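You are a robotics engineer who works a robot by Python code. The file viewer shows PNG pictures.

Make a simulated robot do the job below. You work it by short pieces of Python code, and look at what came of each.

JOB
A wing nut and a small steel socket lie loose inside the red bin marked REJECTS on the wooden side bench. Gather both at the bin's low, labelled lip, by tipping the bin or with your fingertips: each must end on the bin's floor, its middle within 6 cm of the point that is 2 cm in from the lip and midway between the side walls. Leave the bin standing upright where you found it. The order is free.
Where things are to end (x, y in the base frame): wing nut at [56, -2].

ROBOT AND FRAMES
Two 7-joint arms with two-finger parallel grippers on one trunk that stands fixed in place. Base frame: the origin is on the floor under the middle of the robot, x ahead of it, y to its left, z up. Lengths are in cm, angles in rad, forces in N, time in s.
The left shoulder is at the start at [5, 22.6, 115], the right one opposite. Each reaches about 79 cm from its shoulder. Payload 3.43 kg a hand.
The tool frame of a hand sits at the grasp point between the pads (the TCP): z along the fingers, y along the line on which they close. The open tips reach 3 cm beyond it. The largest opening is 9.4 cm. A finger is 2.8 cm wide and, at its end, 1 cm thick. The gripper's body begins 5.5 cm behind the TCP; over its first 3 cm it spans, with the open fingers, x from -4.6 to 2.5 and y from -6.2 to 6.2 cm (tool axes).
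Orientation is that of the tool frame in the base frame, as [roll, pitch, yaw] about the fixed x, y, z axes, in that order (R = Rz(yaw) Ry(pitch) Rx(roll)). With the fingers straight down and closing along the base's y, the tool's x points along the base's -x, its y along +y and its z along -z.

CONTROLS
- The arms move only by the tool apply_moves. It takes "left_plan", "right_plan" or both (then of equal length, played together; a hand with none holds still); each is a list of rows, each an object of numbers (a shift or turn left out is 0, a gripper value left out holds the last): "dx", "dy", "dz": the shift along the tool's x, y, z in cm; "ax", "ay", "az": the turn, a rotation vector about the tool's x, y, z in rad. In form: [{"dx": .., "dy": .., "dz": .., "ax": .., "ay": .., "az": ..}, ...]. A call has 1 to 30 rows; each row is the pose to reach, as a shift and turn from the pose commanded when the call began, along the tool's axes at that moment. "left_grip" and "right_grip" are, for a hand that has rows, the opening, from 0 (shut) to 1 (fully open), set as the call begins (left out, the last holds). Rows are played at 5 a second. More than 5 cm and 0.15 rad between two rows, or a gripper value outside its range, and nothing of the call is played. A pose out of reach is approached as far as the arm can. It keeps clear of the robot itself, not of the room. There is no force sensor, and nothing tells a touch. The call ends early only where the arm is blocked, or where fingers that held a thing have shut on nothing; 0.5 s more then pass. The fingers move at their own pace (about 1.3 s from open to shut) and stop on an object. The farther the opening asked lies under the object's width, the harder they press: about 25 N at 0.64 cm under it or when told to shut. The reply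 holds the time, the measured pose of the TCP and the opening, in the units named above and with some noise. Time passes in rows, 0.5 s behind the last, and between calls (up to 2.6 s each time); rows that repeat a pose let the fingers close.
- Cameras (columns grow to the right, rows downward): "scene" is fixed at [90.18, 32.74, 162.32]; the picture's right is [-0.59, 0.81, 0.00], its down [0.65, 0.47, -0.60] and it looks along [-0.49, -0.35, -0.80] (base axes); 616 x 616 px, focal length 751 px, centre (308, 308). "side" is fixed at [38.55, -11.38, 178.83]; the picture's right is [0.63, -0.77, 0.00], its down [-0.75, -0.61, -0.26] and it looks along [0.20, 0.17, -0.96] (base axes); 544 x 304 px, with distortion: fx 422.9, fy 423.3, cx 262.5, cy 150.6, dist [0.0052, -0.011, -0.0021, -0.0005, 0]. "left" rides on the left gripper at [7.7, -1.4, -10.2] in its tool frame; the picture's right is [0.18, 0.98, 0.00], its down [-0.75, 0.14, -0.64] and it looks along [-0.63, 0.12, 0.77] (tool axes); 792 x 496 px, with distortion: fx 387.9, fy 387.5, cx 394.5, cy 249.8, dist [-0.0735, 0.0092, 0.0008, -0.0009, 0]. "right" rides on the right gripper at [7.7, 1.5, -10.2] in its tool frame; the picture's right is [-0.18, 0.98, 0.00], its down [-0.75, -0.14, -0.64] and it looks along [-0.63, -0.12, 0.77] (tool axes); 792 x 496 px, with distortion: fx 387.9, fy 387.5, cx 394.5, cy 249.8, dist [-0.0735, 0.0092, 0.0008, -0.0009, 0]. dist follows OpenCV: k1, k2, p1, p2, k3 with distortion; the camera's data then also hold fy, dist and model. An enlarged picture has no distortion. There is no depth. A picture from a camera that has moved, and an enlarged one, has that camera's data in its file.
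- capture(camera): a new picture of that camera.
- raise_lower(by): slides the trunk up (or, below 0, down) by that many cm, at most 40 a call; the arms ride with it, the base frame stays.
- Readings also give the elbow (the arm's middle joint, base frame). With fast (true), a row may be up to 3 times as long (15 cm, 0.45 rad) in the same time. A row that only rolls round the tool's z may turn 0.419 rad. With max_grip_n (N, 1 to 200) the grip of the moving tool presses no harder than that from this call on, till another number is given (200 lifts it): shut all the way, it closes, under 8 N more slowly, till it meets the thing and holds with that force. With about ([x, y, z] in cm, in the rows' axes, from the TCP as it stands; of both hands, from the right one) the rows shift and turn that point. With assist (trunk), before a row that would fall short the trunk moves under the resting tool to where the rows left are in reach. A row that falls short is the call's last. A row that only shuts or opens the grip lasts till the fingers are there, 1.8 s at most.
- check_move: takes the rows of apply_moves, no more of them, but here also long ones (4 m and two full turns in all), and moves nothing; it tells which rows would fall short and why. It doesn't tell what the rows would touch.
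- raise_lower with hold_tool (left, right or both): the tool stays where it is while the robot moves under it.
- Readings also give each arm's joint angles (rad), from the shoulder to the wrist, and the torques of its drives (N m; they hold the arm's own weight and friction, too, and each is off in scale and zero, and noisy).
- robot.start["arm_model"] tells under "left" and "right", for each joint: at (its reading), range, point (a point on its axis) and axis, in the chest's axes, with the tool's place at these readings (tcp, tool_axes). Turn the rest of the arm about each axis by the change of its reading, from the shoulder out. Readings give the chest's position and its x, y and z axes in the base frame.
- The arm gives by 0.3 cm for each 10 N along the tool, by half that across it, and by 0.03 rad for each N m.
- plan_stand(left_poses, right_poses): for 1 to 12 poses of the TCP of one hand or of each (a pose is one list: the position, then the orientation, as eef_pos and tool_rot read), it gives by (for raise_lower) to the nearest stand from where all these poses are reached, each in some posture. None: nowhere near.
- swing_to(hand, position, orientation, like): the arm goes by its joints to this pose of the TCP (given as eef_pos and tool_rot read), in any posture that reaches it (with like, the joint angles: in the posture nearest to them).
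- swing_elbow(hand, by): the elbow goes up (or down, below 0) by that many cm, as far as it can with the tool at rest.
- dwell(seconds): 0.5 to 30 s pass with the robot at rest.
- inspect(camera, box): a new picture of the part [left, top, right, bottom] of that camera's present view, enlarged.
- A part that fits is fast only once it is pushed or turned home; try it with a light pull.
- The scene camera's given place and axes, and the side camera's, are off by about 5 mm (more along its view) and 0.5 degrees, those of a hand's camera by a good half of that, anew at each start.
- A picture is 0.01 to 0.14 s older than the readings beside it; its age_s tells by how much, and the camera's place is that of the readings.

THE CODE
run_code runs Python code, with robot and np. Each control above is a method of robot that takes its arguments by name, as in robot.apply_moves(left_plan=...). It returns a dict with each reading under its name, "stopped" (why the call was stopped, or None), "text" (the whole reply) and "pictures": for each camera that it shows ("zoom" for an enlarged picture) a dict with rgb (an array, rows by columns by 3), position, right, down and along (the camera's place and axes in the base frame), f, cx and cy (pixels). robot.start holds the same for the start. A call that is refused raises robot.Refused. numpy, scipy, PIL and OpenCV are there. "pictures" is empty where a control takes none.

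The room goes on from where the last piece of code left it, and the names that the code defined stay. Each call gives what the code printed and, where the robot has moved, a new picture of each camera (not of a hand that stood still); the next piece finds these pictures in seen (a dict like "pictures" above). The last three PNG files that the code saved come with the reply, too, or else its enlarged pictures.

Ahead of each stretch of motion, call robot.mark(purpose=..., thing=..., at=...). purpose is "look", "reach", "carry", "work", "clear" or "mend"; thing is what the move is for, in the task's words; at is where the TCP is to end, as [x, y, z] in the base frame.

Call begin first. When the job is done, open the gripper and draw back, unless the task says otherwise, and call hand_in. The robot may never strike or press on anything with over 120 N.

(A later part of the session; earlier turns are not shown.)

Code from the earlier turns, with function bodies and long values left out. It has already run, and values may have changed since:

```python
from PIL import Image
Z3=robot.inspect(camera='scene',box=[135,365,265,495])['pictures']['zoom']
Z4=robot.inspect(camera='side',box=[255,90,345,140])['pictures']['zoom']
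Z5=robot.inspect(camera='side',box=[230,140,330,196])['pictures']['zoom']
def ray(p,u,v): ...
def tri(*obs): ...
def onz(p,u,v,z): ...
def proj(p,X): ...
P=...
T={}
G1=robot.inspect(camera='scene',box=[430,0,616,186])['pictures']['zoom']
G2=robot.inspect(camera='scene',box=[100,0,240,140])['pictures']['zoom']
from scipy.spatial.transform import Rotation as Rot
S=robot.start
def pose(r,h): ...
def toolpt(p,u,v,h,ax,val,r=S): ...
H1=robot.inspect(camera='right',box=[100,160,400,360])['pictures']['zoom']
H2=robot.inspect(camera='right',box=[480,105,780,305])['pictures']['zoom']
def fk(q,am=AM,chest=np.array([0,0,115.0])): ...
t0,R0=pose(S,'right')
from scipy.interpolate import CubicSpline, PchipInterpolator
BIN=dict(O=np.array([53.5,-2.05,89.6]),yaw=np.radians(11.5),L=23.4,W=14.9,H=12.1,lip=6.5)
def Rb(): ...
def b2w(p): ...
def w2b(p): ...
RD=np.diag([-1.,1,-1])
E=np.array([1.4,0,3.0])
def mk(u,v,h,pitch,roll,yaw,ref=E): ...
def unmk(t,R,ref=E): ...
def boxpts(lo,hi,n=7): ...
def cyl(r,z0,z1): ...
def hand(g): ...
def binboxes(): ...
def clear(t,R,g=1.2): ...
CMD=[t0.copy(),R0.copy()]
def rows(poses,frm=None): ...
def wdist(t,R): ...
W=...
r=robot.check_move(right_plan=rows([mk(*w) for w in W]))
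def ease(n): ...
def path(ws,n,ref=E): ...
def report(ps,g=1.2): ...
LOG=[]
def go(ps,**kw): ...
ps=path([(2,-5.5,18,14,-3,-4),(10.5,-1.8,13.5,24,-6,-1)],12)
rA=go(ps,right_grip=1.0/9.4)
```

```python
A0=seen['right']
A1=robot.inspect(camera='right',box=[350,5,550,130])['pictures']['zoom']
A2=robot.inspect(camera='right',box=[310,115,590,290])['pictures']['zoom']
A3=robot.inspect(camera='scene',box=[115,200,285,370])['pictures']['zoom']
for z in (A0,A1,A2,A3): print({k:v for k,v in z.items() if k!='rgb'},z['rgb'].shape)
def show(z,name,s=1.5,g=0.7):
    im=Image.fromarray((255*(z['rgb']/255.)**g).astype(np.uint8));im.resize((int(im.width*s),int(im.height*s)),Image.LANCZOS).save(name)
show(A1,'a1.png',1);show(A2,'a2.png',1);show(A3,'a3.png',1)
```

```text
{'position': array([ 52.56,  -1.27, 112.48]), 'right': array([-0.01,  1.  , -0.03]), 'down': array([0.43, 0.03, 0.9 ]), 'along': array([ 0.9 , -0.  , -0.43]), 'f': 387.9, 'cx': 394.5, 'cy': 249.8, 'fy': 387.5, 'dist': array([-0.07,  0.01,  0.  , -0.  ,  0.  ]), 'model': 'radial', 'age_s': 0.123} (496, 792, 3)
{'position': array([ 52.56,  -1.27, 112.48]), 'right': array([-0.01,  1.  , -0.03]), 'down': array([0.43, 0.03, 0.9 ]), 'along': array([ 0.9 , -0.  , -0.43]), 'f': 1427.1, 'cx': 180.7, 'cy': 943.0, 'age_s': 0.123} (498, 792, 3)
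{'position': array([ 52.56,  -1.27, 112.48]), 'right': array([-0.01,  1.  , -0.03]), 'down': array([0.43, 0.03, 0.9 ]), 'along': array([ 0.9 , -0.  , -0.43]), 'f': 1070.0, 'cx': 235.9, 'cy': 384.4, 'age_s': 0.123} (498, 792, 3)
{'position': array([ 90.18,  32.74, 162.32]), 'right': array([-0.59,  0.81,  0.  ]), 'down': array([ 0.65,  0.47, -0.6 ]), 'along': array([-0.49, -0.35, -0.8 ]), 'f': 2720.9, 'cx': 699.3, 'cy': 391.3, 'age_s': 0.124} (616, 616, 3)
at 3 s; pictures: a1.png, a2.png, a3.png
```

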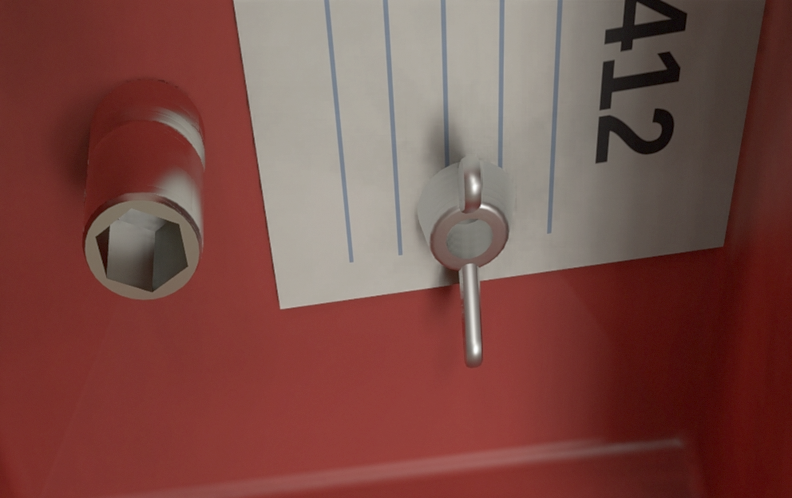

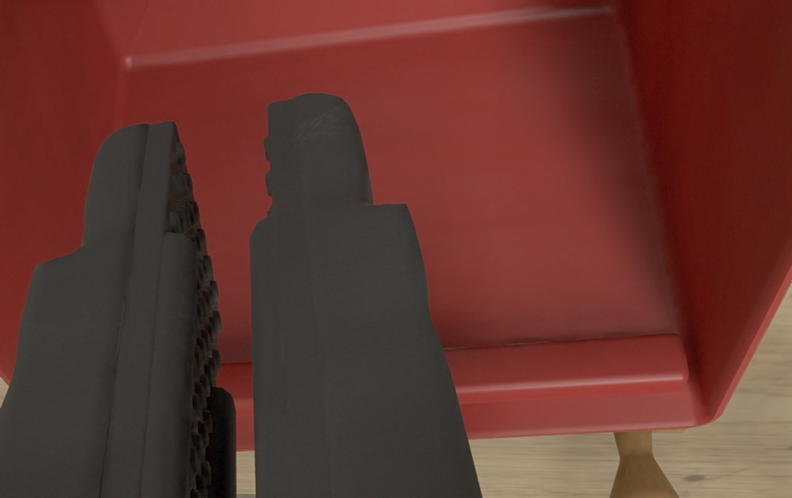

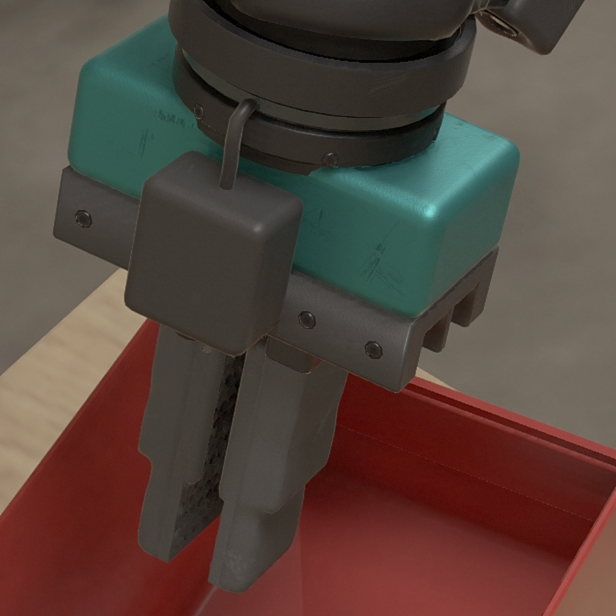

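```python
from scipy.optimize import least_squares
VIEW={'0':pose(S,'right'),'A':pose(rA,'right')}
LP=pose(S,'left')
OBS=[]  # (cam, view, pic, u, v, name, sigma_cm)
for k,(a,b) in P.items():
    if k=='benchcorner':
        OBS+=[('scene','0',*a,k,.25),('hand','0',*b,k,.25)];continue
    s=.03 if k.startswith(('card','sock','nut')) else .1
    OBS+=[('scene','0',*a,k,s),('side','0',*b,k,s)]
OBS+=[('hand','0',H2,695,196,'notchL',.1),('hand','0',H2,737,188,'rimFL',.1),('hand','0',H2,561,116,'lipL',.15),('side','0',Z5,86,111,'lipL',.15),
 ('side','0',Z4,170,48.5,'cardBL',.03),('hand','A',A1,724,246,'cardBL',.02),('hand','A',A1,280,309,'cardBR',.02),
 ('hand','A',A1,142,250,'socktop',.02),('hand','A',A1,470,237,'nuttop',.02),('hand','A',A1,474,358,'wingB',.1),('hand','A',A1,471,170,'wingF',.1),('hand','A',A2,718,420,'rimBL',.1),
 ('hand','A',A1,351,262,'l1b',.02),('scene','0',Z3,200,494,'l1b',.03),('side','0',Z4,623/2,279/2,'l1b',.03),
 ('hand','A',A1,400,255,'l2b',.02),('scene','0',Z3,234,509,'l2b',.03),('side','0',Z4,582/2,258/2,'l2b',.03),
 ('hand','A',A1,549,233,'l5b',.02),('side','0',Z4,461/2,199/2,'l5b',.03),
 ('scene','0',Z3,441,96,'l1f',.03),('side','0',Z5,582/2,171/2,'l1f',.03),('scene','0',Z3,536,134,'l4f',.03),('side','0',Z5,470/2,114/2,'l4f',.03)]
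TOBS=[('hand','0',H1,432,46,(1,-1,9.39),.03),('hand','0',H1,499,185,(-1,-1,9.39),.05),('hand','0',H2,126,80,(1,1,9.39),.03),('hand','0',H2,121,237,(-1,1,9.39),.08),
 ('hand','A',A2,175,122,(1,-1,1.01),.02),('hand','A',A2,269,102,(1,1,1.01),.02),
 ('scene','A',A3,168,562,(-1,-1,1.01),.05),('scene','A',A3,208,581,(-1,1,1.01),.05),
 ('scene','0',G2,163,376,(-1,-1,9.39),.05),('scene','0',G2,237,325,(1,-1,9.39),.05),('scene','0',G2,449,516,(-1,1,9.39),.06),
 ('scene','L',G1,424,566,(-1,1,9.39),.12),('scene','L',G1,95,421,(-1,-1,9.39),.12)]
def corr(x,cam,view,pic):
    p=dict(pic);vs=list(VIEW)
    i={'scene':0,'side':6,'hand':12}[cam];C=np.stack([p['right'],p['down'],p['along']],1)
    pos=p['position']+C@x[i:i+3];C=C@Rot.from_rotvec(x[i+3:i+6]).as_matrix()
    if cam=='hand' and view in vs:
        j=21+6*vs.index(view);t,R=VIEW[view];dR=Rot.from_rotvec(x[j+3:j+6]).as_matrix()
        pos=t+x[j:j+3]+dR@(pos-t);C=dR@C
    p.update(position=pos,right=C[:,0],down=C[:,1],along=C[:,2]);return p
def vpose(x,view):
    if view=='L': return LP
    j=21+6*list(VIEW).index(view);t,R=VIEW[view];return t+x[j:j+3],Rot.from_rotvec(x[j+3:j+6]).as_matrix()@R
def BA():
    names=sorted({o[5] for o in OBS});n0=21+6*len(VIEW)
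    x0=np.zeros(n0+3*len(names))
    for i,n in enumerate(names): x0[n0+3*i:n0+3*i+3]=tri(*[o[2:5] for o in OBS if o[5]==n])[0]
    sig=np.r_[[.35,.35,.6,.006,.006,.006]*2,[.2,.2,.35,.0035,.0035,.0035],[.08,.05,.15],[.06,.06,.06,.002,.002,.002]*len(VIEW)]
    flat=[n for n in names if n.startswith('card') or (n[0]=='l' and n[1].isdigit())]
    def res(x):
        X={n:x[n0+3*i:n0+3*i+3] for i,n in enumerate(names)};r=[x[:n0]/sig]
        for cam,vw,pic,u,v,n,s in OBS:
            o,d=ray(corr(x,cam,vw,pic),u,v);r.append(np.cross(X[n]-o,d)/s)
        for cam,vw,pic,u,v,(sx,sy,g),s in TOBS:
            t,R=vpose(x,vw);Y=t+R@np.array([sx*(1.35+x[18]),sy*(g/2+.1+x[20]),3+x[19]])
            o,d=ray(corr(x,cam,vw,pic),u,v);r.append(np.cross(Y-o,d)/s)
        z=np.array([X[n][2] for n in flat]);r.append((z-z.mean())/.02)
        z=np.array([X[n][2] for n in names if n.startswith('rim')]);r.append((z-z.mean())/.08)
        return np.concatenate(r)
    s=least_squares(res,x0);cov=np.linalg.inv(s.jac.T@s.jac);sd=np.sqrt(np.diag(cov))
    print('cost',s.cost,len(s.fun));print((s.x[:n0]/sig).round(1));print('hand cam',s.x[12:15],'tip',s.x[18:21])
    X={}
    for i,n in enumerate(names):
        X[n]=s.x[n0+3*i:n0+3*i+3];print(n,X[n],sd[n0+3*i:n0+3*i+3],'bin',w2b(X[n]))
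    return s.x,X
xc,X=BA()
```

```text
cost 23.675397130557823 234
[-0.8 -0.8  0.   0.8 -0.4  0.6  0.3  0.3 -0.3  0.1  1.3 -0.1 -1.1 -0.2
  3.1  0.2 -0.3  0.6  0.2 -0.3 -0.1 -0.3 -0.7  0.4 -0.3 -0.1  0.1  0.
  0.9 -0.1  0.5  0.1  0.1]
hand cam [-0.21 -0.05  1.07] tip [ 0.02 -0.02 -0.01]
benchcorner [ 49.34 -20.12  88.95] [0.21 0.23 0.39] bin [ -7.68 -16.88  -0.65]
cardBL [70.14  7.48 90.52] [0.09 0.07 0.12] bin [18.2   6.02  0.92]
cardBR [71.66  0.05 90.51] [0.08 0.07 0.12] bin [18.22 -1.56  0.91]
cardFR [59.21 -2.43 90.52] [0.07 0.07 0.12] bin [ 5.52 -1.51  0.92]
l1b [70.64  1.2  90.52] [0.08 0.07 0.12] bin [17.44 -0.23  0.92]
l1f [59.69 -0.98 90.52] [0.07 0.07 0.12] bin [ 6.28 -0.19  0.92]
l2b [70.47  2.03 90.52] [0.08 0.07 0.12] bin [17.45  0.62  0.92]
l4f [59.19  1.48 90.52] [0.07 0.07 0.12] bin [6.28 2.33 0.92]
l5b [69.98  4.47 90.52] [0.08 0.07 0.12] bin [17.45  3.11  0.92]
lipL [52.67  3.49 96.74] [0.18 0.2  0.39] bin [0.29 5.6  7.14]
lipR [55.13 -8.79 96.83] [0.1  0.11 0.2 ] bin [ 0.25 -6.93  7.23]
notchL [ 52.48   3.53 102.32] [0.09 0.09 0.14] bin [ 0.11  5.67 12.72]
nuttop [69.48  2.99 91.32] [0.08 0.07 0.11] bin [16.67  1.75  1.72]
rimBL [ 74.76   9.04 102.33] [0.11 0.09 0.11] bin [23.04  6.63 12.73]
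rimBR [ 77.74  -5.25 102.35] [0.11 0.11 0.12] bin [23.12 -7.97 12.75]
rimFL [ 52.36   4.41 102.36] [0.09 0.09 0.11] bin [ 0.17  6.56 12.76]
rimFR [ 55.17  -9.68 102.32] [0.1  0.1  0.12] bin [ 0.12 -7.81 12.72]
socktop [68.48 -2.29 93.08] [0.07 0.07 0.11] bin [14.63 -3.23  3.48]
wingB [71.06  3.3  92.34] [0.1  0.09 0.16] bin [18.27  1.74  2.74]
wingF [67.77  2.62 92.13] [0.1  0.09 0.17] bin [14.91  1.73  2.53]
at 3 s; pictures: none, as the robot has not moved
```

```python
BIN.update(O=np.array([53.65,-2.66,90.48]),yaw=np.radians(11.39),L=23.2,W=14.8,H=11.9,lip=6.4)
for n in ('socktop','nuttop','cardFR','cardBR','cardBL','wingB','wingF'): print(n,w2b(X[n]))
ps=path([(15.6,-2.45,5.6,31,-10,-3),(17.0,-2.72,1.2,34,-10,-3)],10)
report(ps)
assert min(clear(*p)[0][0] for p in ps)>0.7
c=robot.check_move(right_plan=rows(ps));print(c['text']);assert 'every row' in c['text']
robot.mark(purpose='reach',thing='small steel socket',at=[float(x) for x in ps[-1][0]])
rB=go(ps)
```

```text
socktop [14.61 -2.57  2.6 ]
nuttop [16.64  2.41  0.84]
cardFR [ 5.5  -0.87  0.04]
cardBR [18.19 -0.9   0.03]
cardBL [18.16  6.69  0.04]
wingB [18.24  2.4   1.86]
wingF [14.88  2.38  1.65]
[10.73 -1.22 12.39 24.29 -6.25 -1.02] 56.3 ((4.34, 'tips', 'wr'), 12.21)
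[11.43 -1.41 11.7  25.13 -6.93 -1.38] 56.7 ((4.11, 'tips', 'wr'), 11.51)
[12.44 -1.68 10.59 26.38 -7.92 -1.9 ] 57.1 ((3.84, 'tips', 'wr'), 10.37)
[13.6  -1.98  9.11 27.89 -8.94 -2.44] 57.6 ((3.42, 'fing', 'wr'), 8.86)
[14.69 -2.25  7.39 29.49 -9.72 -2.85] 58.1 ((3.2, 'fing', 'wr'), 7.12)
[ 15.6   -2.45   5.61  30.99 -10.    -3.  ] 58.4 ((1.68, 'body', 'wr'), 5.33)
[ 16.26  -2.59   3.9   32.27 -10.    -3.  ] 58.6 ((1.03, 'body', 'wr'), 3.63)
[ 16.7   -2.67   2.47  33.22 -10.    -3.  ] 58.8 ((0.93, 'body', 'wr'), 2.19)
[ 16.93  -2.71   1.53  33.8  -10.    -3.  ] 58.9 ((0.89, 'body', 'wr'), 1.25)
[ 17.    -2.72   1.2   34.   -10.    -3.  ] 58.9 ((0.87, 'body', 'wr'), 0.92)
every row is in reach
None
time_s: 5.3
left_eef_pos: [37.39, 16.55, 121.83]
left_tool_rot: [-3.141, -0.001, -3.141]
left_width: 9.39
left_joint angles: [2.274, 0.703, -1.613, 1.728, 2.183, -1.881, 1.11]
left_joint torques: [14.86, -1.86, 6.03, -1.57, 0.2, -0.04, 0.01]
left_elbow: [23.76, 40.68, 130.83]
right_eef_pos: [70.19, -1.41, 94.98]
right_tool_rot: [-2.929, 0.578, -2.881]
right_width: 1.01
right_joint angles: [1.543, -0.162, -1.792, 0.475, -1.861, 1.023, -2.552]
right_joint torques: [15.72, -0.32, 3.48, -1.33, -0.26, -0.4, 0.04]
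right_elbow: [34.76, -15.75, 113.62]
right joints allow a turn about the tool's z of: [5.585, -0.349]
trunk travel left (down, up): [-17.8, 8.9]
chest position: [0.01, -0.03, 115.05]
chest axes: [[1.0, 0.0, 0.0], [0.0, 1.0, 0.0001], [0.0, -0.0001, 1.0]]
cmd [ 17.    -2.72   1.2   34.   -10.    -3.  ] 
meas [ 16.93  -2.65   1.28  33.72 -10.18  -3.19]
at 5 s; pictures: scene, right, side
```

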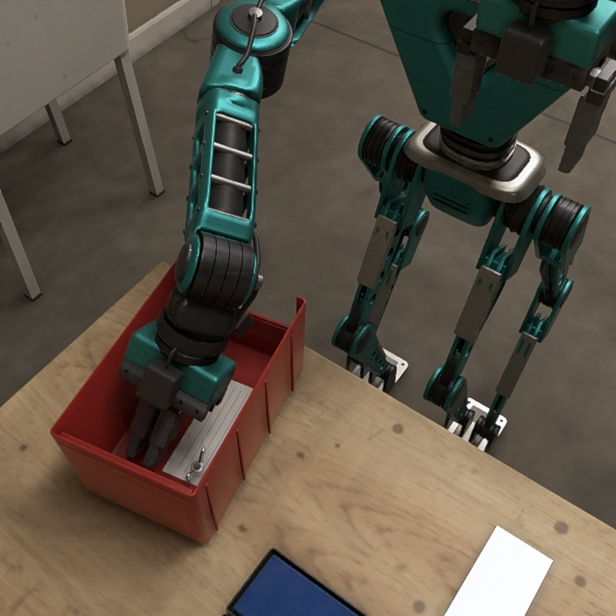

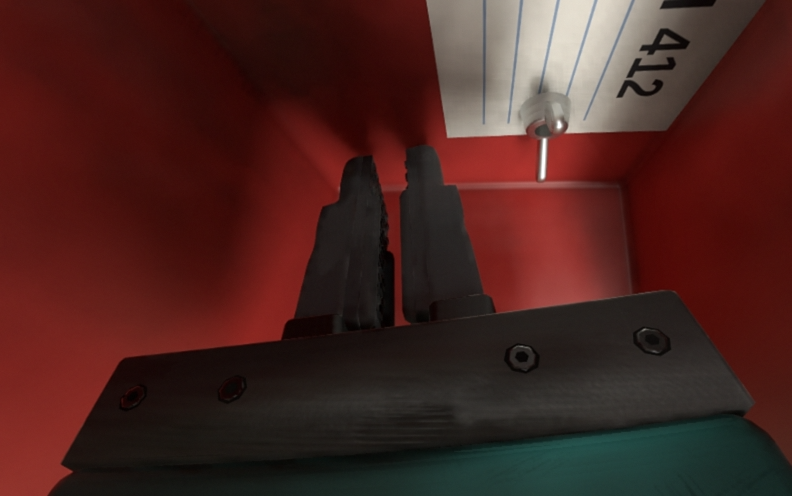

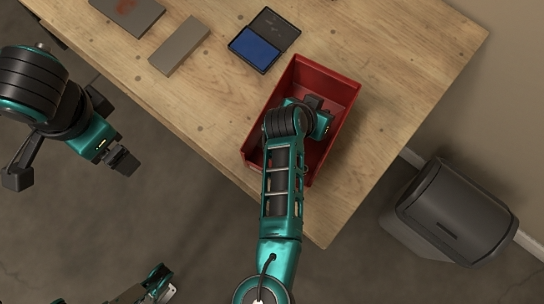

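```python
B0=seen['right']
print('expected socket px',proj(corr(xc,'hand','B',B0),[X['socktop'],X['socktop']-[0,0,2.6]]),'nut',proj(corr(xc,'hand','B',B0),X['nuttop']))
B1=robot.inspect(camera='scene',box=[40,250,330,540])['pictures']['zoom']
B2=robot.inspect(camera='side',box=[220,70,380,205])['pictures']['zoom']
show(B1,'b1.png',1.6,.6);show(B2,'b2.png',2,.6);show(B0,'b0.png',1.4,.5)
```

```text
expected socket px [[370.91 146.72]
 [378.65  69.86]] nut [[545.88 124.74]]
at 5 s; pictures: b1.png, b2.png, b0.png
```

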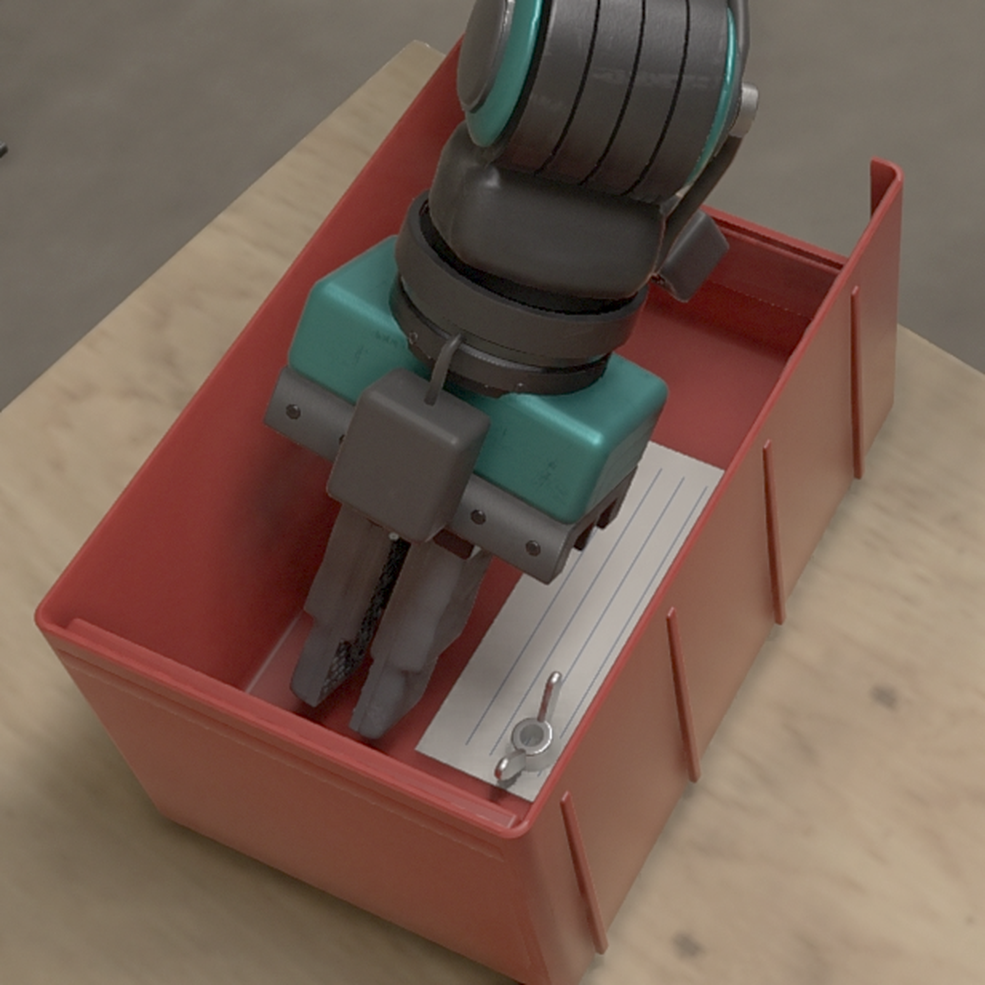

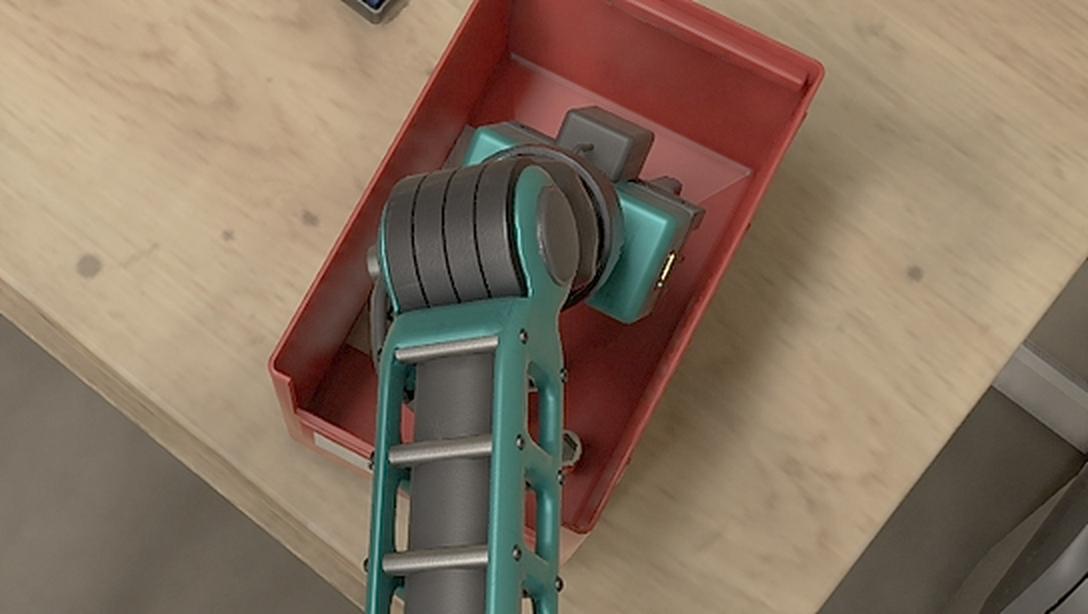

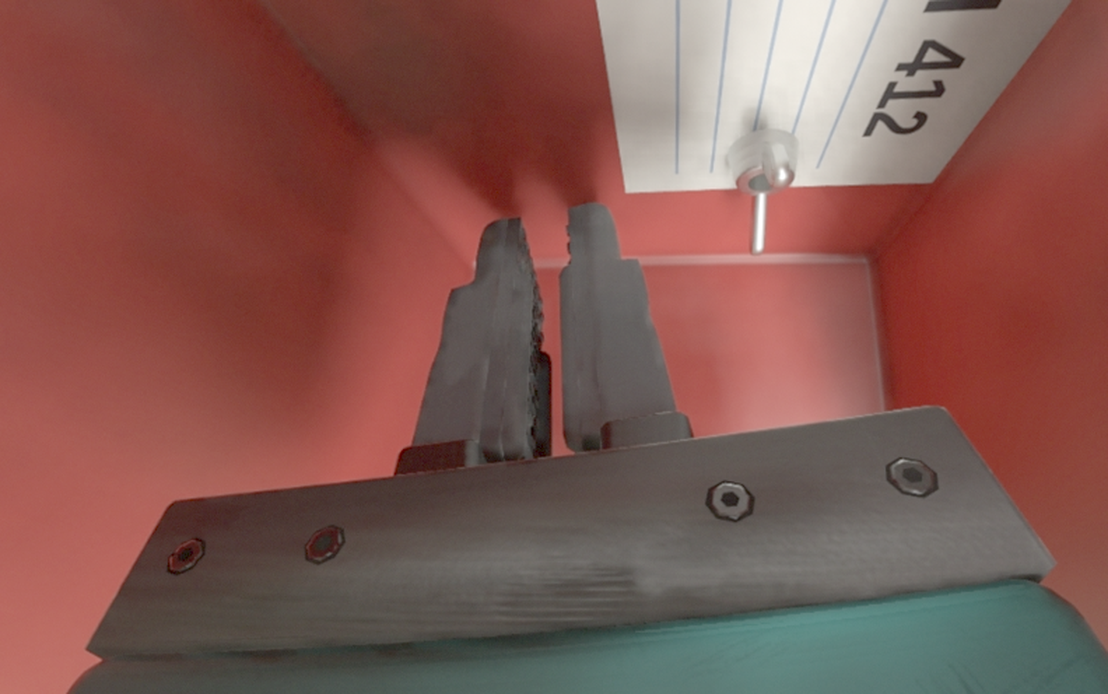

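```python
pb=corr(xc,'side','B',B2)
s=onz(pb,565/2,448/2,93.08);print('socket approx',s,w2b(s))
c=proj(corr(xc,'side','B',seen['side']),s)[0];print(c)
B3=robot.inspect(camera='side',box=[int(c[0]-45),int(c[1]-25),int(c[0]+45),int(c[1]+26)])['pictures']['zoom']
B4=robot.inspect(camera='right',box=[430,40,690,200])['pictures']['zoom']
B5=robot.inspect(camera='scene',box=[115,385,225,495])['pictures']['zoom']
show(B3,'b3.png',2,.6);show(B4,'b4.png',1,.9);show(B5,'b5.png',1,.6)
```

```text
socket approx [59.68 -6.45 93.08] [ 5.16 -4.9   2.6 ]
[304.65 168.61]
at 5 s; pictures: b3.png, b4.png, b5.png
```

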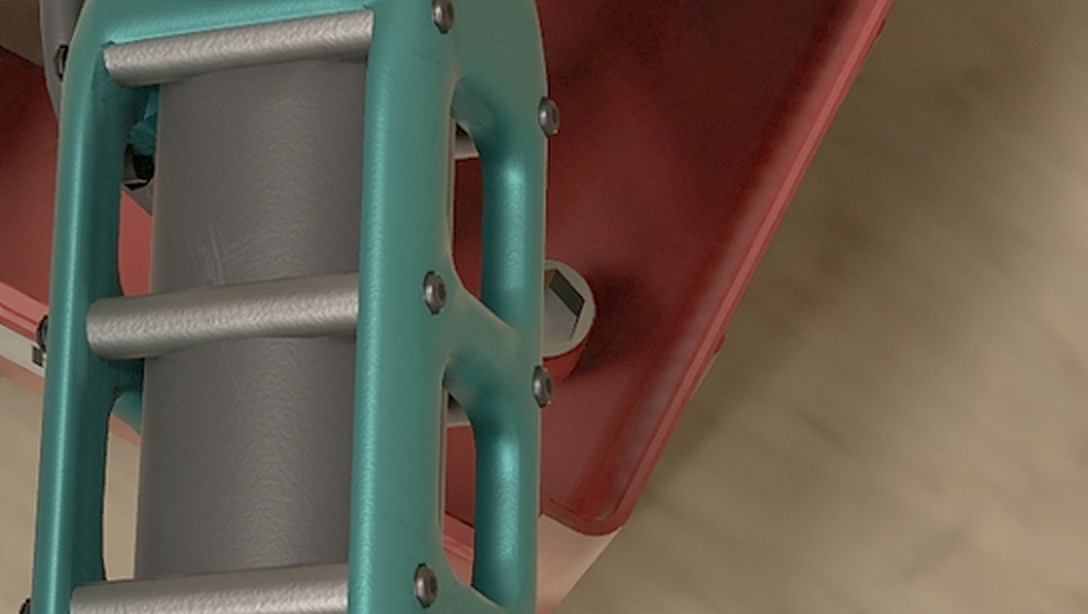

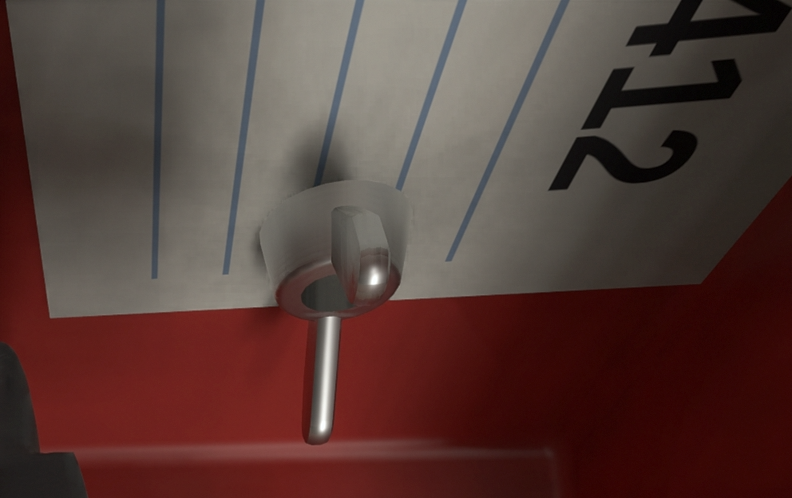

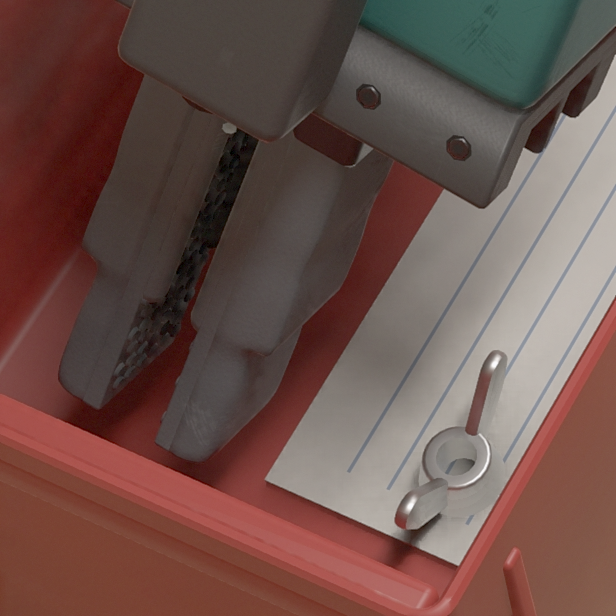

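```python
VIEW['B']=pose(rB,'right')
OBS+=[('hand','B',B4,50,318,'cardBR',.015),('hand','B',B4,702,283,'cardBL',.02),('hand','B',B4,154,278,'l1b',.015),('hand','B',B4,226,274,'l2b',.015),('hand','B',B4,448,261,'l5b',.015),('hand','B',B4,338,285,'nuttop',.03),('hand','B',B4,317,434,'wingB',.1),('hand','B',B4,373,285,'wingF',.1),
 ('scene','B',B5,266,481,'cardBR',.03),('scene','B',B5,349,472,'l1b',.03),('scene','B',B5,457,457,'nuttop',.03)]
TOBS+=[('scene','B',B5,98,409,(-1,-1,1.01),.04),('scene','B',B5,156,442,(-1,1,1.01),.04)]
xc,X=BA()
print(unmk(*vpose(xc,'B')))
sock=onz(corr(xc,'side','B',B3),545/2,309/2,X['socktop'][2]);print(sock,w2b(sock))
```

```text
cost 33.507513619089146 279
[-0.9 -0.2  0.1  1.2 -0.4  0.5  0.3  0.2 -0.2  0.2  1.3 -0.2 -1.1 -0.4
  2.8 -0.6 -0.1  0.7  0.4 -0.5  0.  -0.2 -0.8  0.3 -0.3 -0.1  0.   0.4
  1.6  0.2  0.6 -0.5  0.  -0.6 -0.5 -0.1  0.2  0.2  0.1]
hand cam [-0.22 -0.08  0.96] tip [ 0.04 -0.03  0.  ]
benchcorner [ 49.35 -20.09  89.04] [0.21 0.23 0.38] bin [ -7.66 -16.24  -1.44]
cardBL [70.12  7.53 90.64] [0.06 0.05 0.08] bin [18.16  6.74  0.16]
cardBR [71.65  0.12 90.63] [0.06 0.05 0.07] bin [18.19 -0.83  0.15]
cardFR [59.22 -2.37 90.64] [0.06 0.05 0.08] bin [ 5.52 -0.82  0.16]
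l1b [70.62  1.26 90.64] [0.06 0.05 0.07] bin [17.41  0.5   0.16]
l1f [59.7  -0.93 90.64] [0.06 0.05 0.08] bin [6.27 0.5  0.16]
l2b [70.46  2.09 90.64] [0.06 0.05 0.07] bin [17.42  1.34  0.16]
l4f [59.2   1.53 90.64] [0.06 0.05 0.08] bin [6.27 3.01 0.16]
l5b [69.96  4.52 90.64] [0.06 0.05 0.08] bin [17.41  3.82  0.16]
lipL [52.69  3.54 96.81] [0.18 0.19 0.38] bin [0.28 6.26 6.33]
lipR [55.16 -8.73 96.93] [0.09 0.1  0.18] bin [ 0.28 -6.25  6.45]
notchL [ 52.5    3.57 102.39] [0.08 0.08 0.13] bin [ 0.1   6.33 11.91]
nuttop [69.47  3.04 91.42] [0.06 0.05 0.07] bin [16.63  2.47  0.94]
rimBL [ 74.75   9.11 102.41] [0.1  0.08 0.1 ] bin [23.01  7.37 11.93]
rimBR [ 77.74  -5.16 102.41] [0.1  0.1  0.11] bin [23.12 -7.21 11.93]
rimFL [ 52.38   4.45 102.44] [0.08 0.08 0.1 ] bin [ 0.16  7.23 11.96]
rimFR [ 55.2   -9.62 102.39] [0.09 0.09 0.11] bin [ 0.15 -7.13 11.91]
socktop [68.47 -2.23 93.16] [0.05 0.05 0.08] bin [14.62 -2.51  2.68]
wingB [71.05  3.36 92.42] [0.09 0.07 0.11] bin [18.25  2.46  1.94]
wingF [67.75  2.68 92.37] [0.09 0.07 0.12] bin [14.88  2.45  1.89]
[ 16.89  -2.67   1.27  33.69 -10.15  -3.17]
[59.61 -6.3  93.16] [ 5.12 -4.75  2.68]
at 5 s; pictures: none, as the robot has not moved
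```

```python
BIN.update(O=np.array([53.65,-2.61,90.64]),H=11.8,lip=6.3)
nut=w2b(X['nuttop']);print(nut,unmk(*CMD))
ps=path([(17.2,-1.6,2.7,34.5,-6.5,-1),(17.6,1.0,3.1,35.5,1.5,4),(17.85,nut[1]+.03,2.3,36.3,5.6,7),(17.95,nut[1]+.08,0.42,36.8,6,7)],12)
report(ps)
assert min(clear(*p)[0][0] for p in ps)>0.7
c=robot.check_move(right_plan=rows(ps));print(c['text']);assert 'every row' in c['text']
robot.mark(purpose='reach',thing='wing nut',at=[float(x) for x in ps[-1][0]])
rC=go(ps)
```

```text
[16.62  2.42  0.78] [ 16.99  -2.77   1.04  34.   -10.    -3.  ]
[17.   -2.71  1.19 34.03 -9.83 -2.91] 58.9 ((0.85, 'body', 'wr'), 0.92)
[17.04 -2.52  1.63 34.11 -9.26 -2.6 ] 58.8 ((0.94, 'body', 'wr'), 1.38)
[17.11 -2.15  2.24 34.27 -8.17 -1.98] 58.7 ((1.11, 'body', 'wr'), 2.02)
[17.2  -1.58  2.71 34.51 -6.45 -0.97] 58.6 ((1.36, 'body', 'wr'), 2.53)
[17.34 -0.69  2.93 34.84 -3.68  0.69] 58.5 ((1.76, 'body', 'wr'), 2.83)
[17.51  0.44  3.08 35.26 -0.19  2.88] 58.5 ((1.75, 'body', 'wl'), 3.07)
[17.68  1.53  3.   35.74  2.99  5.09] 58.6 ((1.28, 'body', 'wl'), 2.91)
[17.83  2.41  2.42 36.23  5.46  6.93] 58.7 ((0.86, 'body', 'wl'), 2.27)
[17.9   2.48  1.77 36.52  5.83  7.  ] 58.7 ((0.84, 'body', 'wl'), 1.61)
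[17.94  2.49  1.09 36.69  5.96  7.  ] 58.8 ((0.85, 'body', 'wl'), 0.92)
[17.95  2.5   0.6  36.78  6.    7.  ] 58.8 ((0.85, 'body', 'wl'), 0.43)
[17.95  2.5   0.42 36.8   6.    7.  ] 58.8 ((0.85, 'body', 'wl'), 0.25)
every row is in reach
None
time_s: 8.0
left_eef_pos: [37.39, 16.54, 121.83]
left_tool_rot: [-3.141, -0.001, -3.141]
left_width: 9.39
left_joint angles: [2.274, 0.703, -1.611, 1.728, 2.183, -1.881, 1.112]
left_joint torques: [15.07, -1.83, 6.08, -1.4, 0.23, -0.04, 0.01]
left_elbow: [23.76, 40.68, 130.83]
right_eef_pos: [70.13, 2.92, 94.21]
right_tool_rot: [3.016, 0.637, -2.898]
right_width: 1.01
right_joint angles: [1.484, -0.098, -1.627, 0.52, -1.707, 0.834, -2.749]
right_joint torques: [15.9, -0.56, 4.57, 0.58, -0.01, -0.53, 0.07]
right_elbow: [35.1, -17.69, 112.43]
right joints allow a turn about the tool's z of: [5.76, -0.175]
trunk travel left (down, up): [-17.8, 8.9]
chest position: [0.01, -0.04, 115.04]
chest axes: [[1.0, 0.0, 0.0], [0.0, 1.0, 0.0001], [0.0, -0.0001, 1.0]]
cmd [17.95  2.5   0.42 36.8   6.    7.  ] 
meas [17.87  2.57  0.34 36.71  5.78  6.86]
at 8 s; pictures: scene, right, side
```

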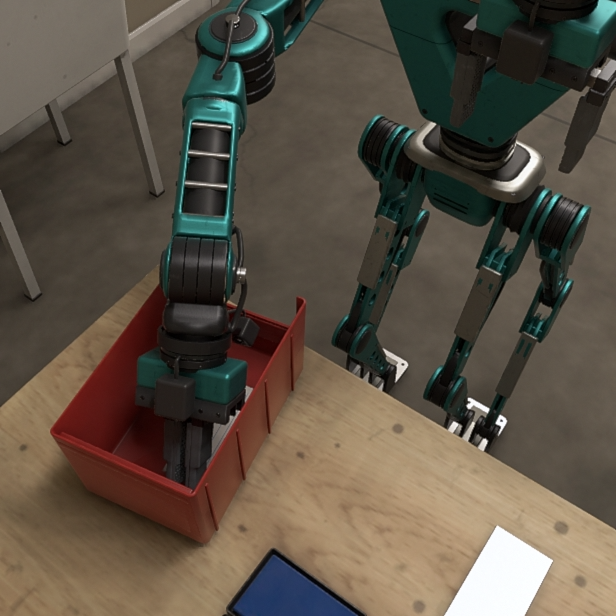

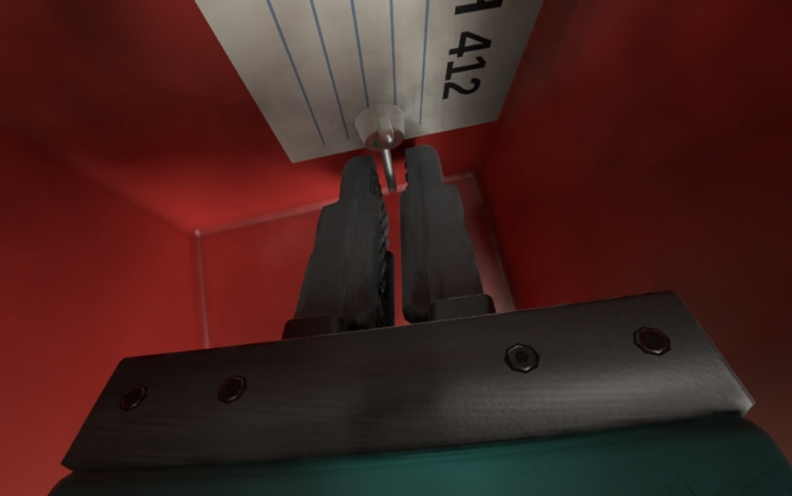

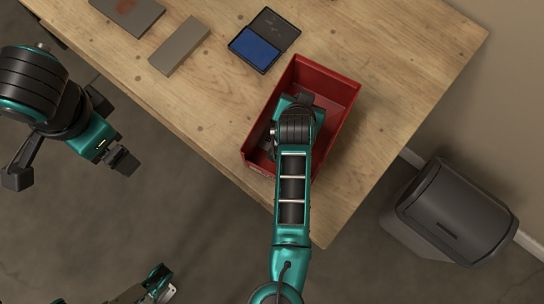

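```python
C1=robot.inspect(camera='right',box=[275,65,515,215])['pictures']['zoom']
show(C1,'c1.png',1,.6)
```

```text
at 8 s; pictures: c1.png
```

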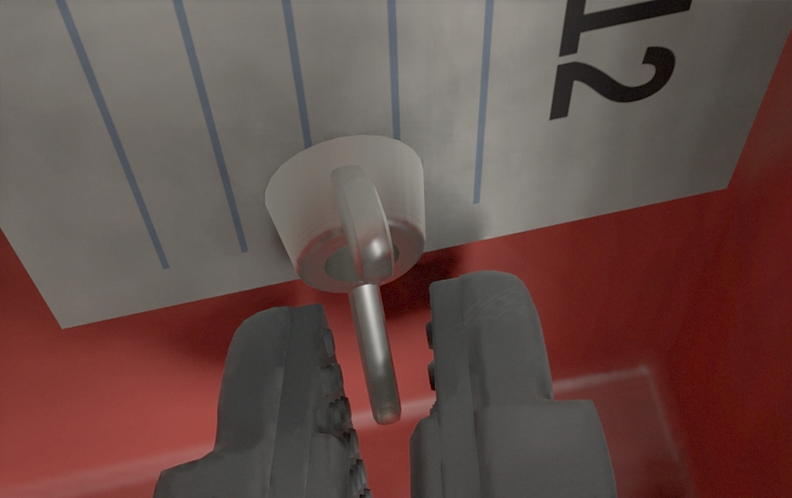

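```python
VIEW['C']=pose(rC,'right')
OBS+=[('hand','C',C1,62,328,'cardBR',.015),('hand','C',C1,727,188,'cardBL',.02),('hand','C',C1,166,268,'l1b',.015),('hand','C',C1,244,252,'l2b',.015),('hand','C',C1,477,204,'l5b',.015),('hand','C',C1,360,255,'nuttop',.03)]
TOBS+=[('hand','C',C1,321,304,(1,-1,1.01),.02),('hand','C',C1,431,282,(1,1,1.01),.02)]
xc,X=BA()
for v in 'ABC': print(v,unmk(*vpose(xc,v)))
t,R,_=fk(rC['right_joint angles'],chest=np.array(rC['chest position']));print('fk',unmk(t,R))
```

```text
cost 57.795017366570626 309
[-0.9 -0.4  0.   1.  -0.3  0.5  0.3  0.3 -0.2  0.2  1.3 -0.1 -0.7 -0.5
  2.8 -0.6 -0.7  0.6  0.3 -0.3  0.  -0.1 -0.7  0.3 -0.2 -0.1  0.   0.5
  1.4 -0.1  0.5 -0.5 -0.1 -0.2 -1.2 -0.8  0.1  0.2  0.  -0.5  0.6  1.
 -0.1  0.   0.2]
hand cam [-0.15 -0.1   0.97] tip [ 0.03 -0.02  0.  ]
benchcorner [ 49.35 -20.1   88.98] [0.21 0.23 0.38] bin [ -7.67 -16.3   -1.66]
cardBL [70.15  7.52 90.57] [0.06 0.05 0.07] bin [18.17  6.67 -0.07]
cardBR [71.66  0.11 90.56] [0.05 0.04 0.06] bin [18.2  -0.89 -0.08]
cardFR [59.23 -2.38 90.57] [0.05 0.05 0.07] bin [ 5.51 -0.87 -0.07]
l1b [70.64  1.26 90.57] [0.05 0.04 0.06] bin [17.41  0.44 -0.07]
l1f [59.7  -0.93 90.58] [0.05 0.05 0.07] bin [ 6.27  0.45 -0.06]
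l2b [70.47  2.08 90.57] [0.05 0.04 0.06] bin [17.42  1.28 -0.07]
l4f [59.21  1.53 90.57] [0.05 0.05 0.07] bin [ 6.26  2.96 -0.07]
l5b [69.98  4.52 90.58] [0.06 0.04 0.07] bin [17.42  3.76 -0.06]
lipL [52.69  3.54 96.75] [0.17 0.19 0.39] bin [0.28 6.22 6.11]
lipR [55.15 -8.74 96.88] [0.09 0.1  0.18] bin [ 0.26 -6.3   6.24]
notchL [ 52.5    3.56 102.35] [0.08 0.08 0.13] bin [ 0.09  6.28 11.71]
nuttop [69.48  3.03 91.35] [0.05 0.04 0.06] bin [16.63  2.41  0.71]
rimBL [ 74.77   9.09 102.36] [0.09 0.08 0.09] bin [23.01  7.3  11.72]
rimBR [ 77.75  -5.19 102.37] [0.09 0.09 0.11] bin [23.11 -7.29 11.73]
rimFL [ 52.37   4.45 102.39] [0.08 0.08 0.1 ] bin [ 0.14  7.17 11.75]
rimFR [ 55.2   -9.63 102.35] [0.09 0.09 0.11] bin [ 0.13 -7.19 11.71]
socktop [68.48 -2.24 93.1 ] [0.05 0.04 0.07] bin [14.61 -2.57  2.46]
wingB [71.07  3.35 92.35] [0.09 0.06 0.11] bin [18.25  2.4   1.71]
wingF [67.77  2.68 92.31] [0.08 0.06 0.11] bin [14.88  2.4   1.67]
A [10.4  -1.16 12.47 23.87 -5.97 -1.18]
B [ 16.89  -2.76   1.07  33.69 -10.16  -3.18]
C [17.85  2.61  0.4  36.71  5.77  6.89]
fk [17.93  2.44  0.44 36.8   5.86  6.92]
at 8 s; pictures: none, as the robot has not moved
```

```python
ps=path([(13.3,2.1,0.34,26,4.3,6.5)],8)
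report(ps,.8)
assert min(clear(*p,.8)[0][0] for p in ps)>0.7
c=robot.check_move(right_plan=rows(ps+[mk(8,1.5,.33,16,2.5,5),mk(3.2,.9,.3,7,1,4)]));print(c['text']);assert 'every row' in c['text']
robot.mark(purpose='work',thing='wing nut',at=[float(x) for x in ps[-1][0]])
rD=go(ps,right_grip=0.62/9.4)
D0=rD['pictures'].get('right') or robot.capture(camera='right')['pictures']['right']
print('card corners if unmoved',proj(corr(xc,'hand','D',D0),[X['cardBR'],X['cardBL']]))
```

```text
[17.77  2.48  0.42 36.39  5.94  6.98] 58.8 ((0.85, 'body', 'wl'), 0.27)
[17.27  2.44  0.41 35.22  5.75  6.93] 58.6 ((0.84, 'body', 'wl'), 0.27)
[16.51  2.38  0.4  33.47  5.48  6.85] 58.4 ((0.76, 'cam', 'lip'), 0.26)
[15.62  2.3   0.38 31.4   5.15  6.75] 58.2 ((0.5, 'cam', 'lip'), 0.25)
[14.74  2.22  0.36 29.33  4.82  6.65] 58.0 ((0.21, 'cam', 'lip'), 0.25)
[13.98  2.16  0.35 27.58  4.55  6.57] 57.8 ((0.36, 'cam', 'lip'), 0.24)
[13.48  2.12  0.34 26.41  4.36  6.52] 57.7 ((0.64, 'cam', 'lip'), 0.24)
[13.3   2.1   0.34 26.    4.3   6.5 ] 57.7 ((0.74, 'cam', 'lip'), 0.24)
Traceback (most recent call last):
  File "code19", line 4, in <module>
    assert min(clear(*p,.8)[0][0] for p in ps)>0.7
           ^^^^^^^^^^^^^^^^^^^^^^^^^^^^^^^^^^^^^^^
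AssertionError
at 8 s; pictures: none, as the robot has not moved
```

```python
ps=path([(13.3,2.1,0.34,22.3,4.3,6.5)],8)
report(ps,.8)
assert min(clear(*p,.8)[0][0] for p in ps)>0.7
c=robot.check_move(right_plan=rows(ps+[mk(8,1.5,.33,13,2.5,5),mk(3.2,.9,.3,7,1,4)]));print(c['text']);assert 'every row' in c['text']
robot.mark(purpose='work',thing='wing nut',at=[float(x) for x in ps[-1][0]])
rD=go(ps,right_grip=0.62/9.4)
D0=rD['pictures'].get('right') or robot.capture(camera='right')['pictures']['right']
print('card corners if unmoved',proj(corr(xc,'hand','D',D0),[X['cardBR'],X['cardBL']]))
```

```text
[17.77  2.48  0.42 36.25  5.94  6.98] 58.8 ((0.85, 'body', 'wl'), 0.27)
[17.27  2.44  0.41 34.68  5.75  6.93] 58.8 ((0.83, 'body', 'wl'), 0.27)
[16.51  2.38  0.4  32.32  5.48  6.85] 58.8 ((0.81, 'body', 'wl'), 0.26)
[15.62  2.3   0.38 29.55  5.15  6.75] 58.8 ((0.78, 'body', 'wl'), 0.25)
[14.74  2.22  0.36 26.78  4.82  6.65] 58.9 ((0.75, 'body', 'wl'), 0.25)
[13.98  2.16  0.35 24.42  4.55  6.57] 58.9 ((0.72, 'body', 'wl'), 0.24)
[13.48  2.12  0.34 22.85  4.36  6.52] 59.0 ((0.71, 'body', 'wl'), 0.24)
[13.3   2.1   0.34 22.3   4.3   6.5 ] 59.0 ((0.7, 'body', 'wl'), 0.24)
Traceback (most recent call last):
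  File "code20", line 4, in <module>
    assert min(clear(*p,.8)[0][0] for p in ps)>0.7
           ^^^^^^^^^^^^^^^^^^^^^^^^^^^^^^^^^^^^^^^
AssertionError
at 8 s; pictures: none, as the robot has not moved
```

```python
ps=path([(13.3,2.05,0.34,22.5,5.5,6)],8)
report(ps,.8)
assert min(clear(*p,.8)[0][0] for p in ps)>0.7
c=robot.check_move(right_plan=rows(ps+[mk(8,1.5,.33,13,4,5),mk(3.2,.9,.3,7,3,4)]));print(c['text']);assert 'every row' in c['text']
robot.mark(purpose='work',thing='wing nut',at=[float(x) for x in ps[-1][0]])
rD=go(ps,right_grip=0.62/9.4)
D0=rD['pictures'].get('right') or robot.capture(camera='right')['pictures']['right']
print('card corners if unmoved',proj(corr(xc,'hand','D',D0),[X['cardBR'],X['cardBL']]))
```

```text
[17.77  2.48  0.42 36.26  5.98  6.96] 58.8 ((0.86, 'body', 'wl'), 0.27)
[17.27  2.43  0.41 34.71  5.93  6.85] 58.8 ((0.87, 'body', 'wl'), 0.26)
[16.51  2.36  0.4  32.39  5.85  6.69] 58.8 ((0.88, 'body', 'wl'), 0.25)
[15.63  2.27  0.38 29.65  5.75  6.5 ] 58.8 ((0.87, 'cam', 'lip'), 0.24)
[14.74  2.19  0.36 26.91  5.65  6.31] 58.8 ((0.84, 'cam', 'lip'), 0.23)
[13.98  2.12  0.35 24.59  5.57  6.15] 58.8 ((0.94, 'body', 'wl'), 0.22)
[13.48  2.07  0.34 23.04  5.52  6.04] 58.9 ((0.95, 'body', 'wl'), 0.21)
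[13.3   2.05  0.34 22.5   5.5   6.  ] 58.9 ((0.95, 'body', 'wl'), 0.21)
every row is in reach
None
time_s: 10.0
left_eef_pos: [37.39, 16.57, 121.82]
left_tool_rot: [-3.141, -0.001, -3.141]
left_width: 9.39
left_joint angles: [2.274, 0.703, -1.611, 1.728, 2.183, -1.881, 1.112]
left_joint torques: [15.13, -1.8, 6.16, -1.32, 0.19, -0.03, 0.02]
left_elbow: [23.76, 40.68, 130.83]
right_eef_pos: [66.51, 1.86, 94.34]
right_tool_rot: [3.045, 0.387, -2.87]
right_width: 0.59
right_joint angles: [1.52, -0.117, -1.599, 0.492, -1.611, 1.119, -2.812]
right_joint torques: [15.74, -0.34, 3.86, -0.17, -0.02, -0.33, 0.1]
right_elbow: [34.85, -17.08, 113.19]
right joints allow a turn about the tool's z of: [5.76, -0.175]
trunk travel left (down, up): [-17.8, 8.9]
chest position: [0.01, -0.01, 115.04]
chest axes: [[1.0, 0.0, 0.0], [0.0, 1.0, -0.0002], [0.0, 0.0002, 1.0]]
cmd [13.3   2.05  0.34 22.5   5.5   6.  ] 
meas [13.3   2.12  0.41 22.27  5.12  6.27]
card corners if unmoved [[331.29 229.86]
 [491.28 201.94]]
at 10 s; pictures: scene, right, side
```

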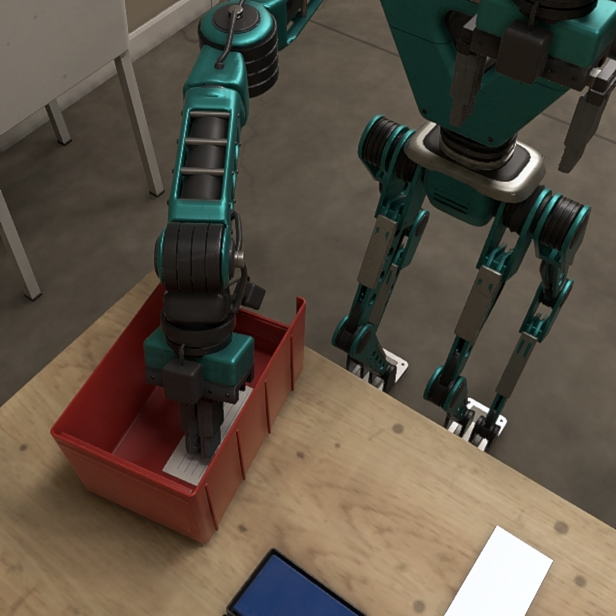

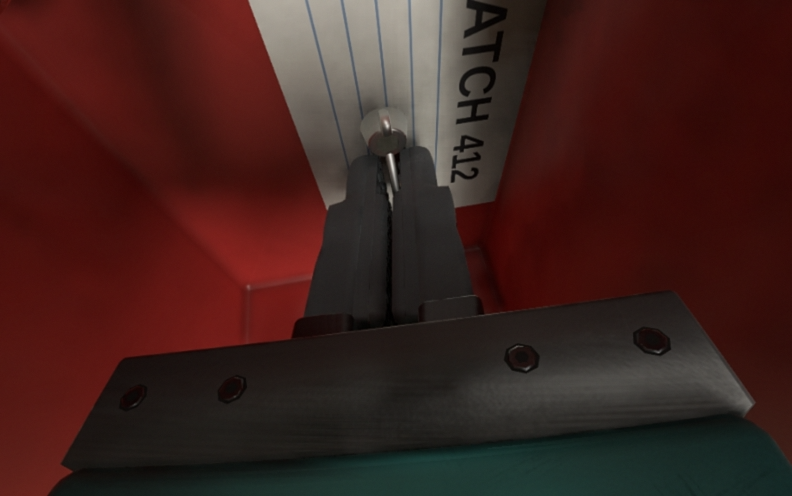

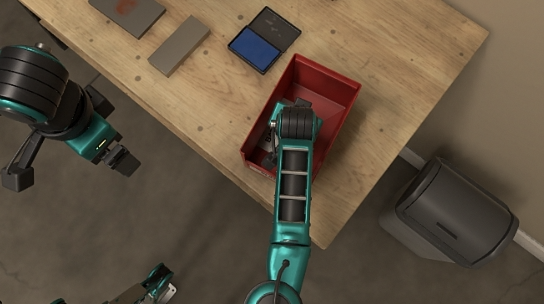

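```python
ps=path([(8,1.3,.33,12.5,3,5.5),(3.35,.6,.3,5,1,5)],12)
report(ps,.8)
assert min(clear(*p,.8)[0][0] for p in ps)>0.7
c=robot.check_move(right_plan=rows(ps));print(c['text']);assert 'every row' in c['text']
robot.mark(purpose='work',thing='wing nut',at=[float(x) for x in ps[-1][0]])
rE=go(ps)
```

```text
[13.13  2.03  0.34 22.16  5.42  5.99] 58.8 ((0.96, 'body', 'wl'), 0.21)
[12.63  1.96  0.34 21.16  5.17  5.94] 58.7 ((0.97, 'body', 'wl'), 0.21)
[11.84  1.85  0.34 19.59  4.79  5.87] 58.5 ((0.98, 'body', 'wl'), 0.22)
[10.81  1.7   0.34 17.61  4.3   5.77] 58.2 ((1.01, 'body', 'wl'), 0.23)
[ 9.61  1.53  0.33 15.37  3.73  5.66] 57.8 ((1.05, 'body', 'wl'), 0.24)
[ 8.32  1.35  0.33 13.06  3.15  5.53] 57.4 ((1.1, 'body', 'wl'), 0.25)
[ 7.03  1.16  0.33 10.85  2.57  5.4 ] 56.9 ((1.16, 'body', 'wl'), 0.26)
[5.83 0.98 0.32 8.86 2.05 5.27] 56.5 ((1.23, 'body', 'wl'), 0.27)
[4.81 0.82 0.31 7.22 1.61 5.16] 56.1 ((1.3, 'body', 'wl'), 0.27)
[4.02 0.7  0.31 6.   1.28 5.08] 55.7 ((1.35, 'body', 'wl'), 0.27)
[3.52 0.63 0.3  5.25 1.07 5.02] 55.5 ((1.24, 'body', 'fl'), 0.28)
[3.35 0.6  0.3  5.   1.   5.  ] 55.5 ((1.19, 'body', 'fl'), 0.28)
every row is in reach
None
time_s: 12.7
left_eef_pos: [37.39, 16.54, 121.83]
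left_tool_rot: [-3.141, -0.001, -3.141]
left_width: 9.39
left_joint angles: [2.274, 0.703, -1.611, 1.728, 2.183, -1.881, 1.112]
left_joint torques: [15.2, -2.08, 6.18, -1.33, 0.21, -0.06, 0.03]
left_elbow: [23.76, 40.68, 130.83]
right_eef_pos: [58.01, -1.17, 94.04]
right_tool_rot: [3.118, 0.088, -2.857]
right_width: 0.59
right_joint angles: [1.567, 0.066, -1.644, 0.911, -1.557, 1.426, -2.58]
right_joint torques: [14.77, -0.63, 6.24, -0.32, 0.06, -0.05, 0.05]
right_elbow: [35.43, -22.63, 114.83]
right joints allow a turn about the tool's z of: [5.585, -0.349]
trunk travel left (down, up): [-17.8, 8.9]
chest position: [0.01, -0.04, 115.04]
chest axes: [[1.0, 0.0, 0.0], [0.0, 1.0, 0.0001], [0.0, -0.0001, 1.0]]
cmd [3.35 0.6  0.3  5.   1.   5.  ] 
meas [3.43 0.52 0.29 5.04 1.35 5.03]
at 13 s; pictures: scene, right, side
```

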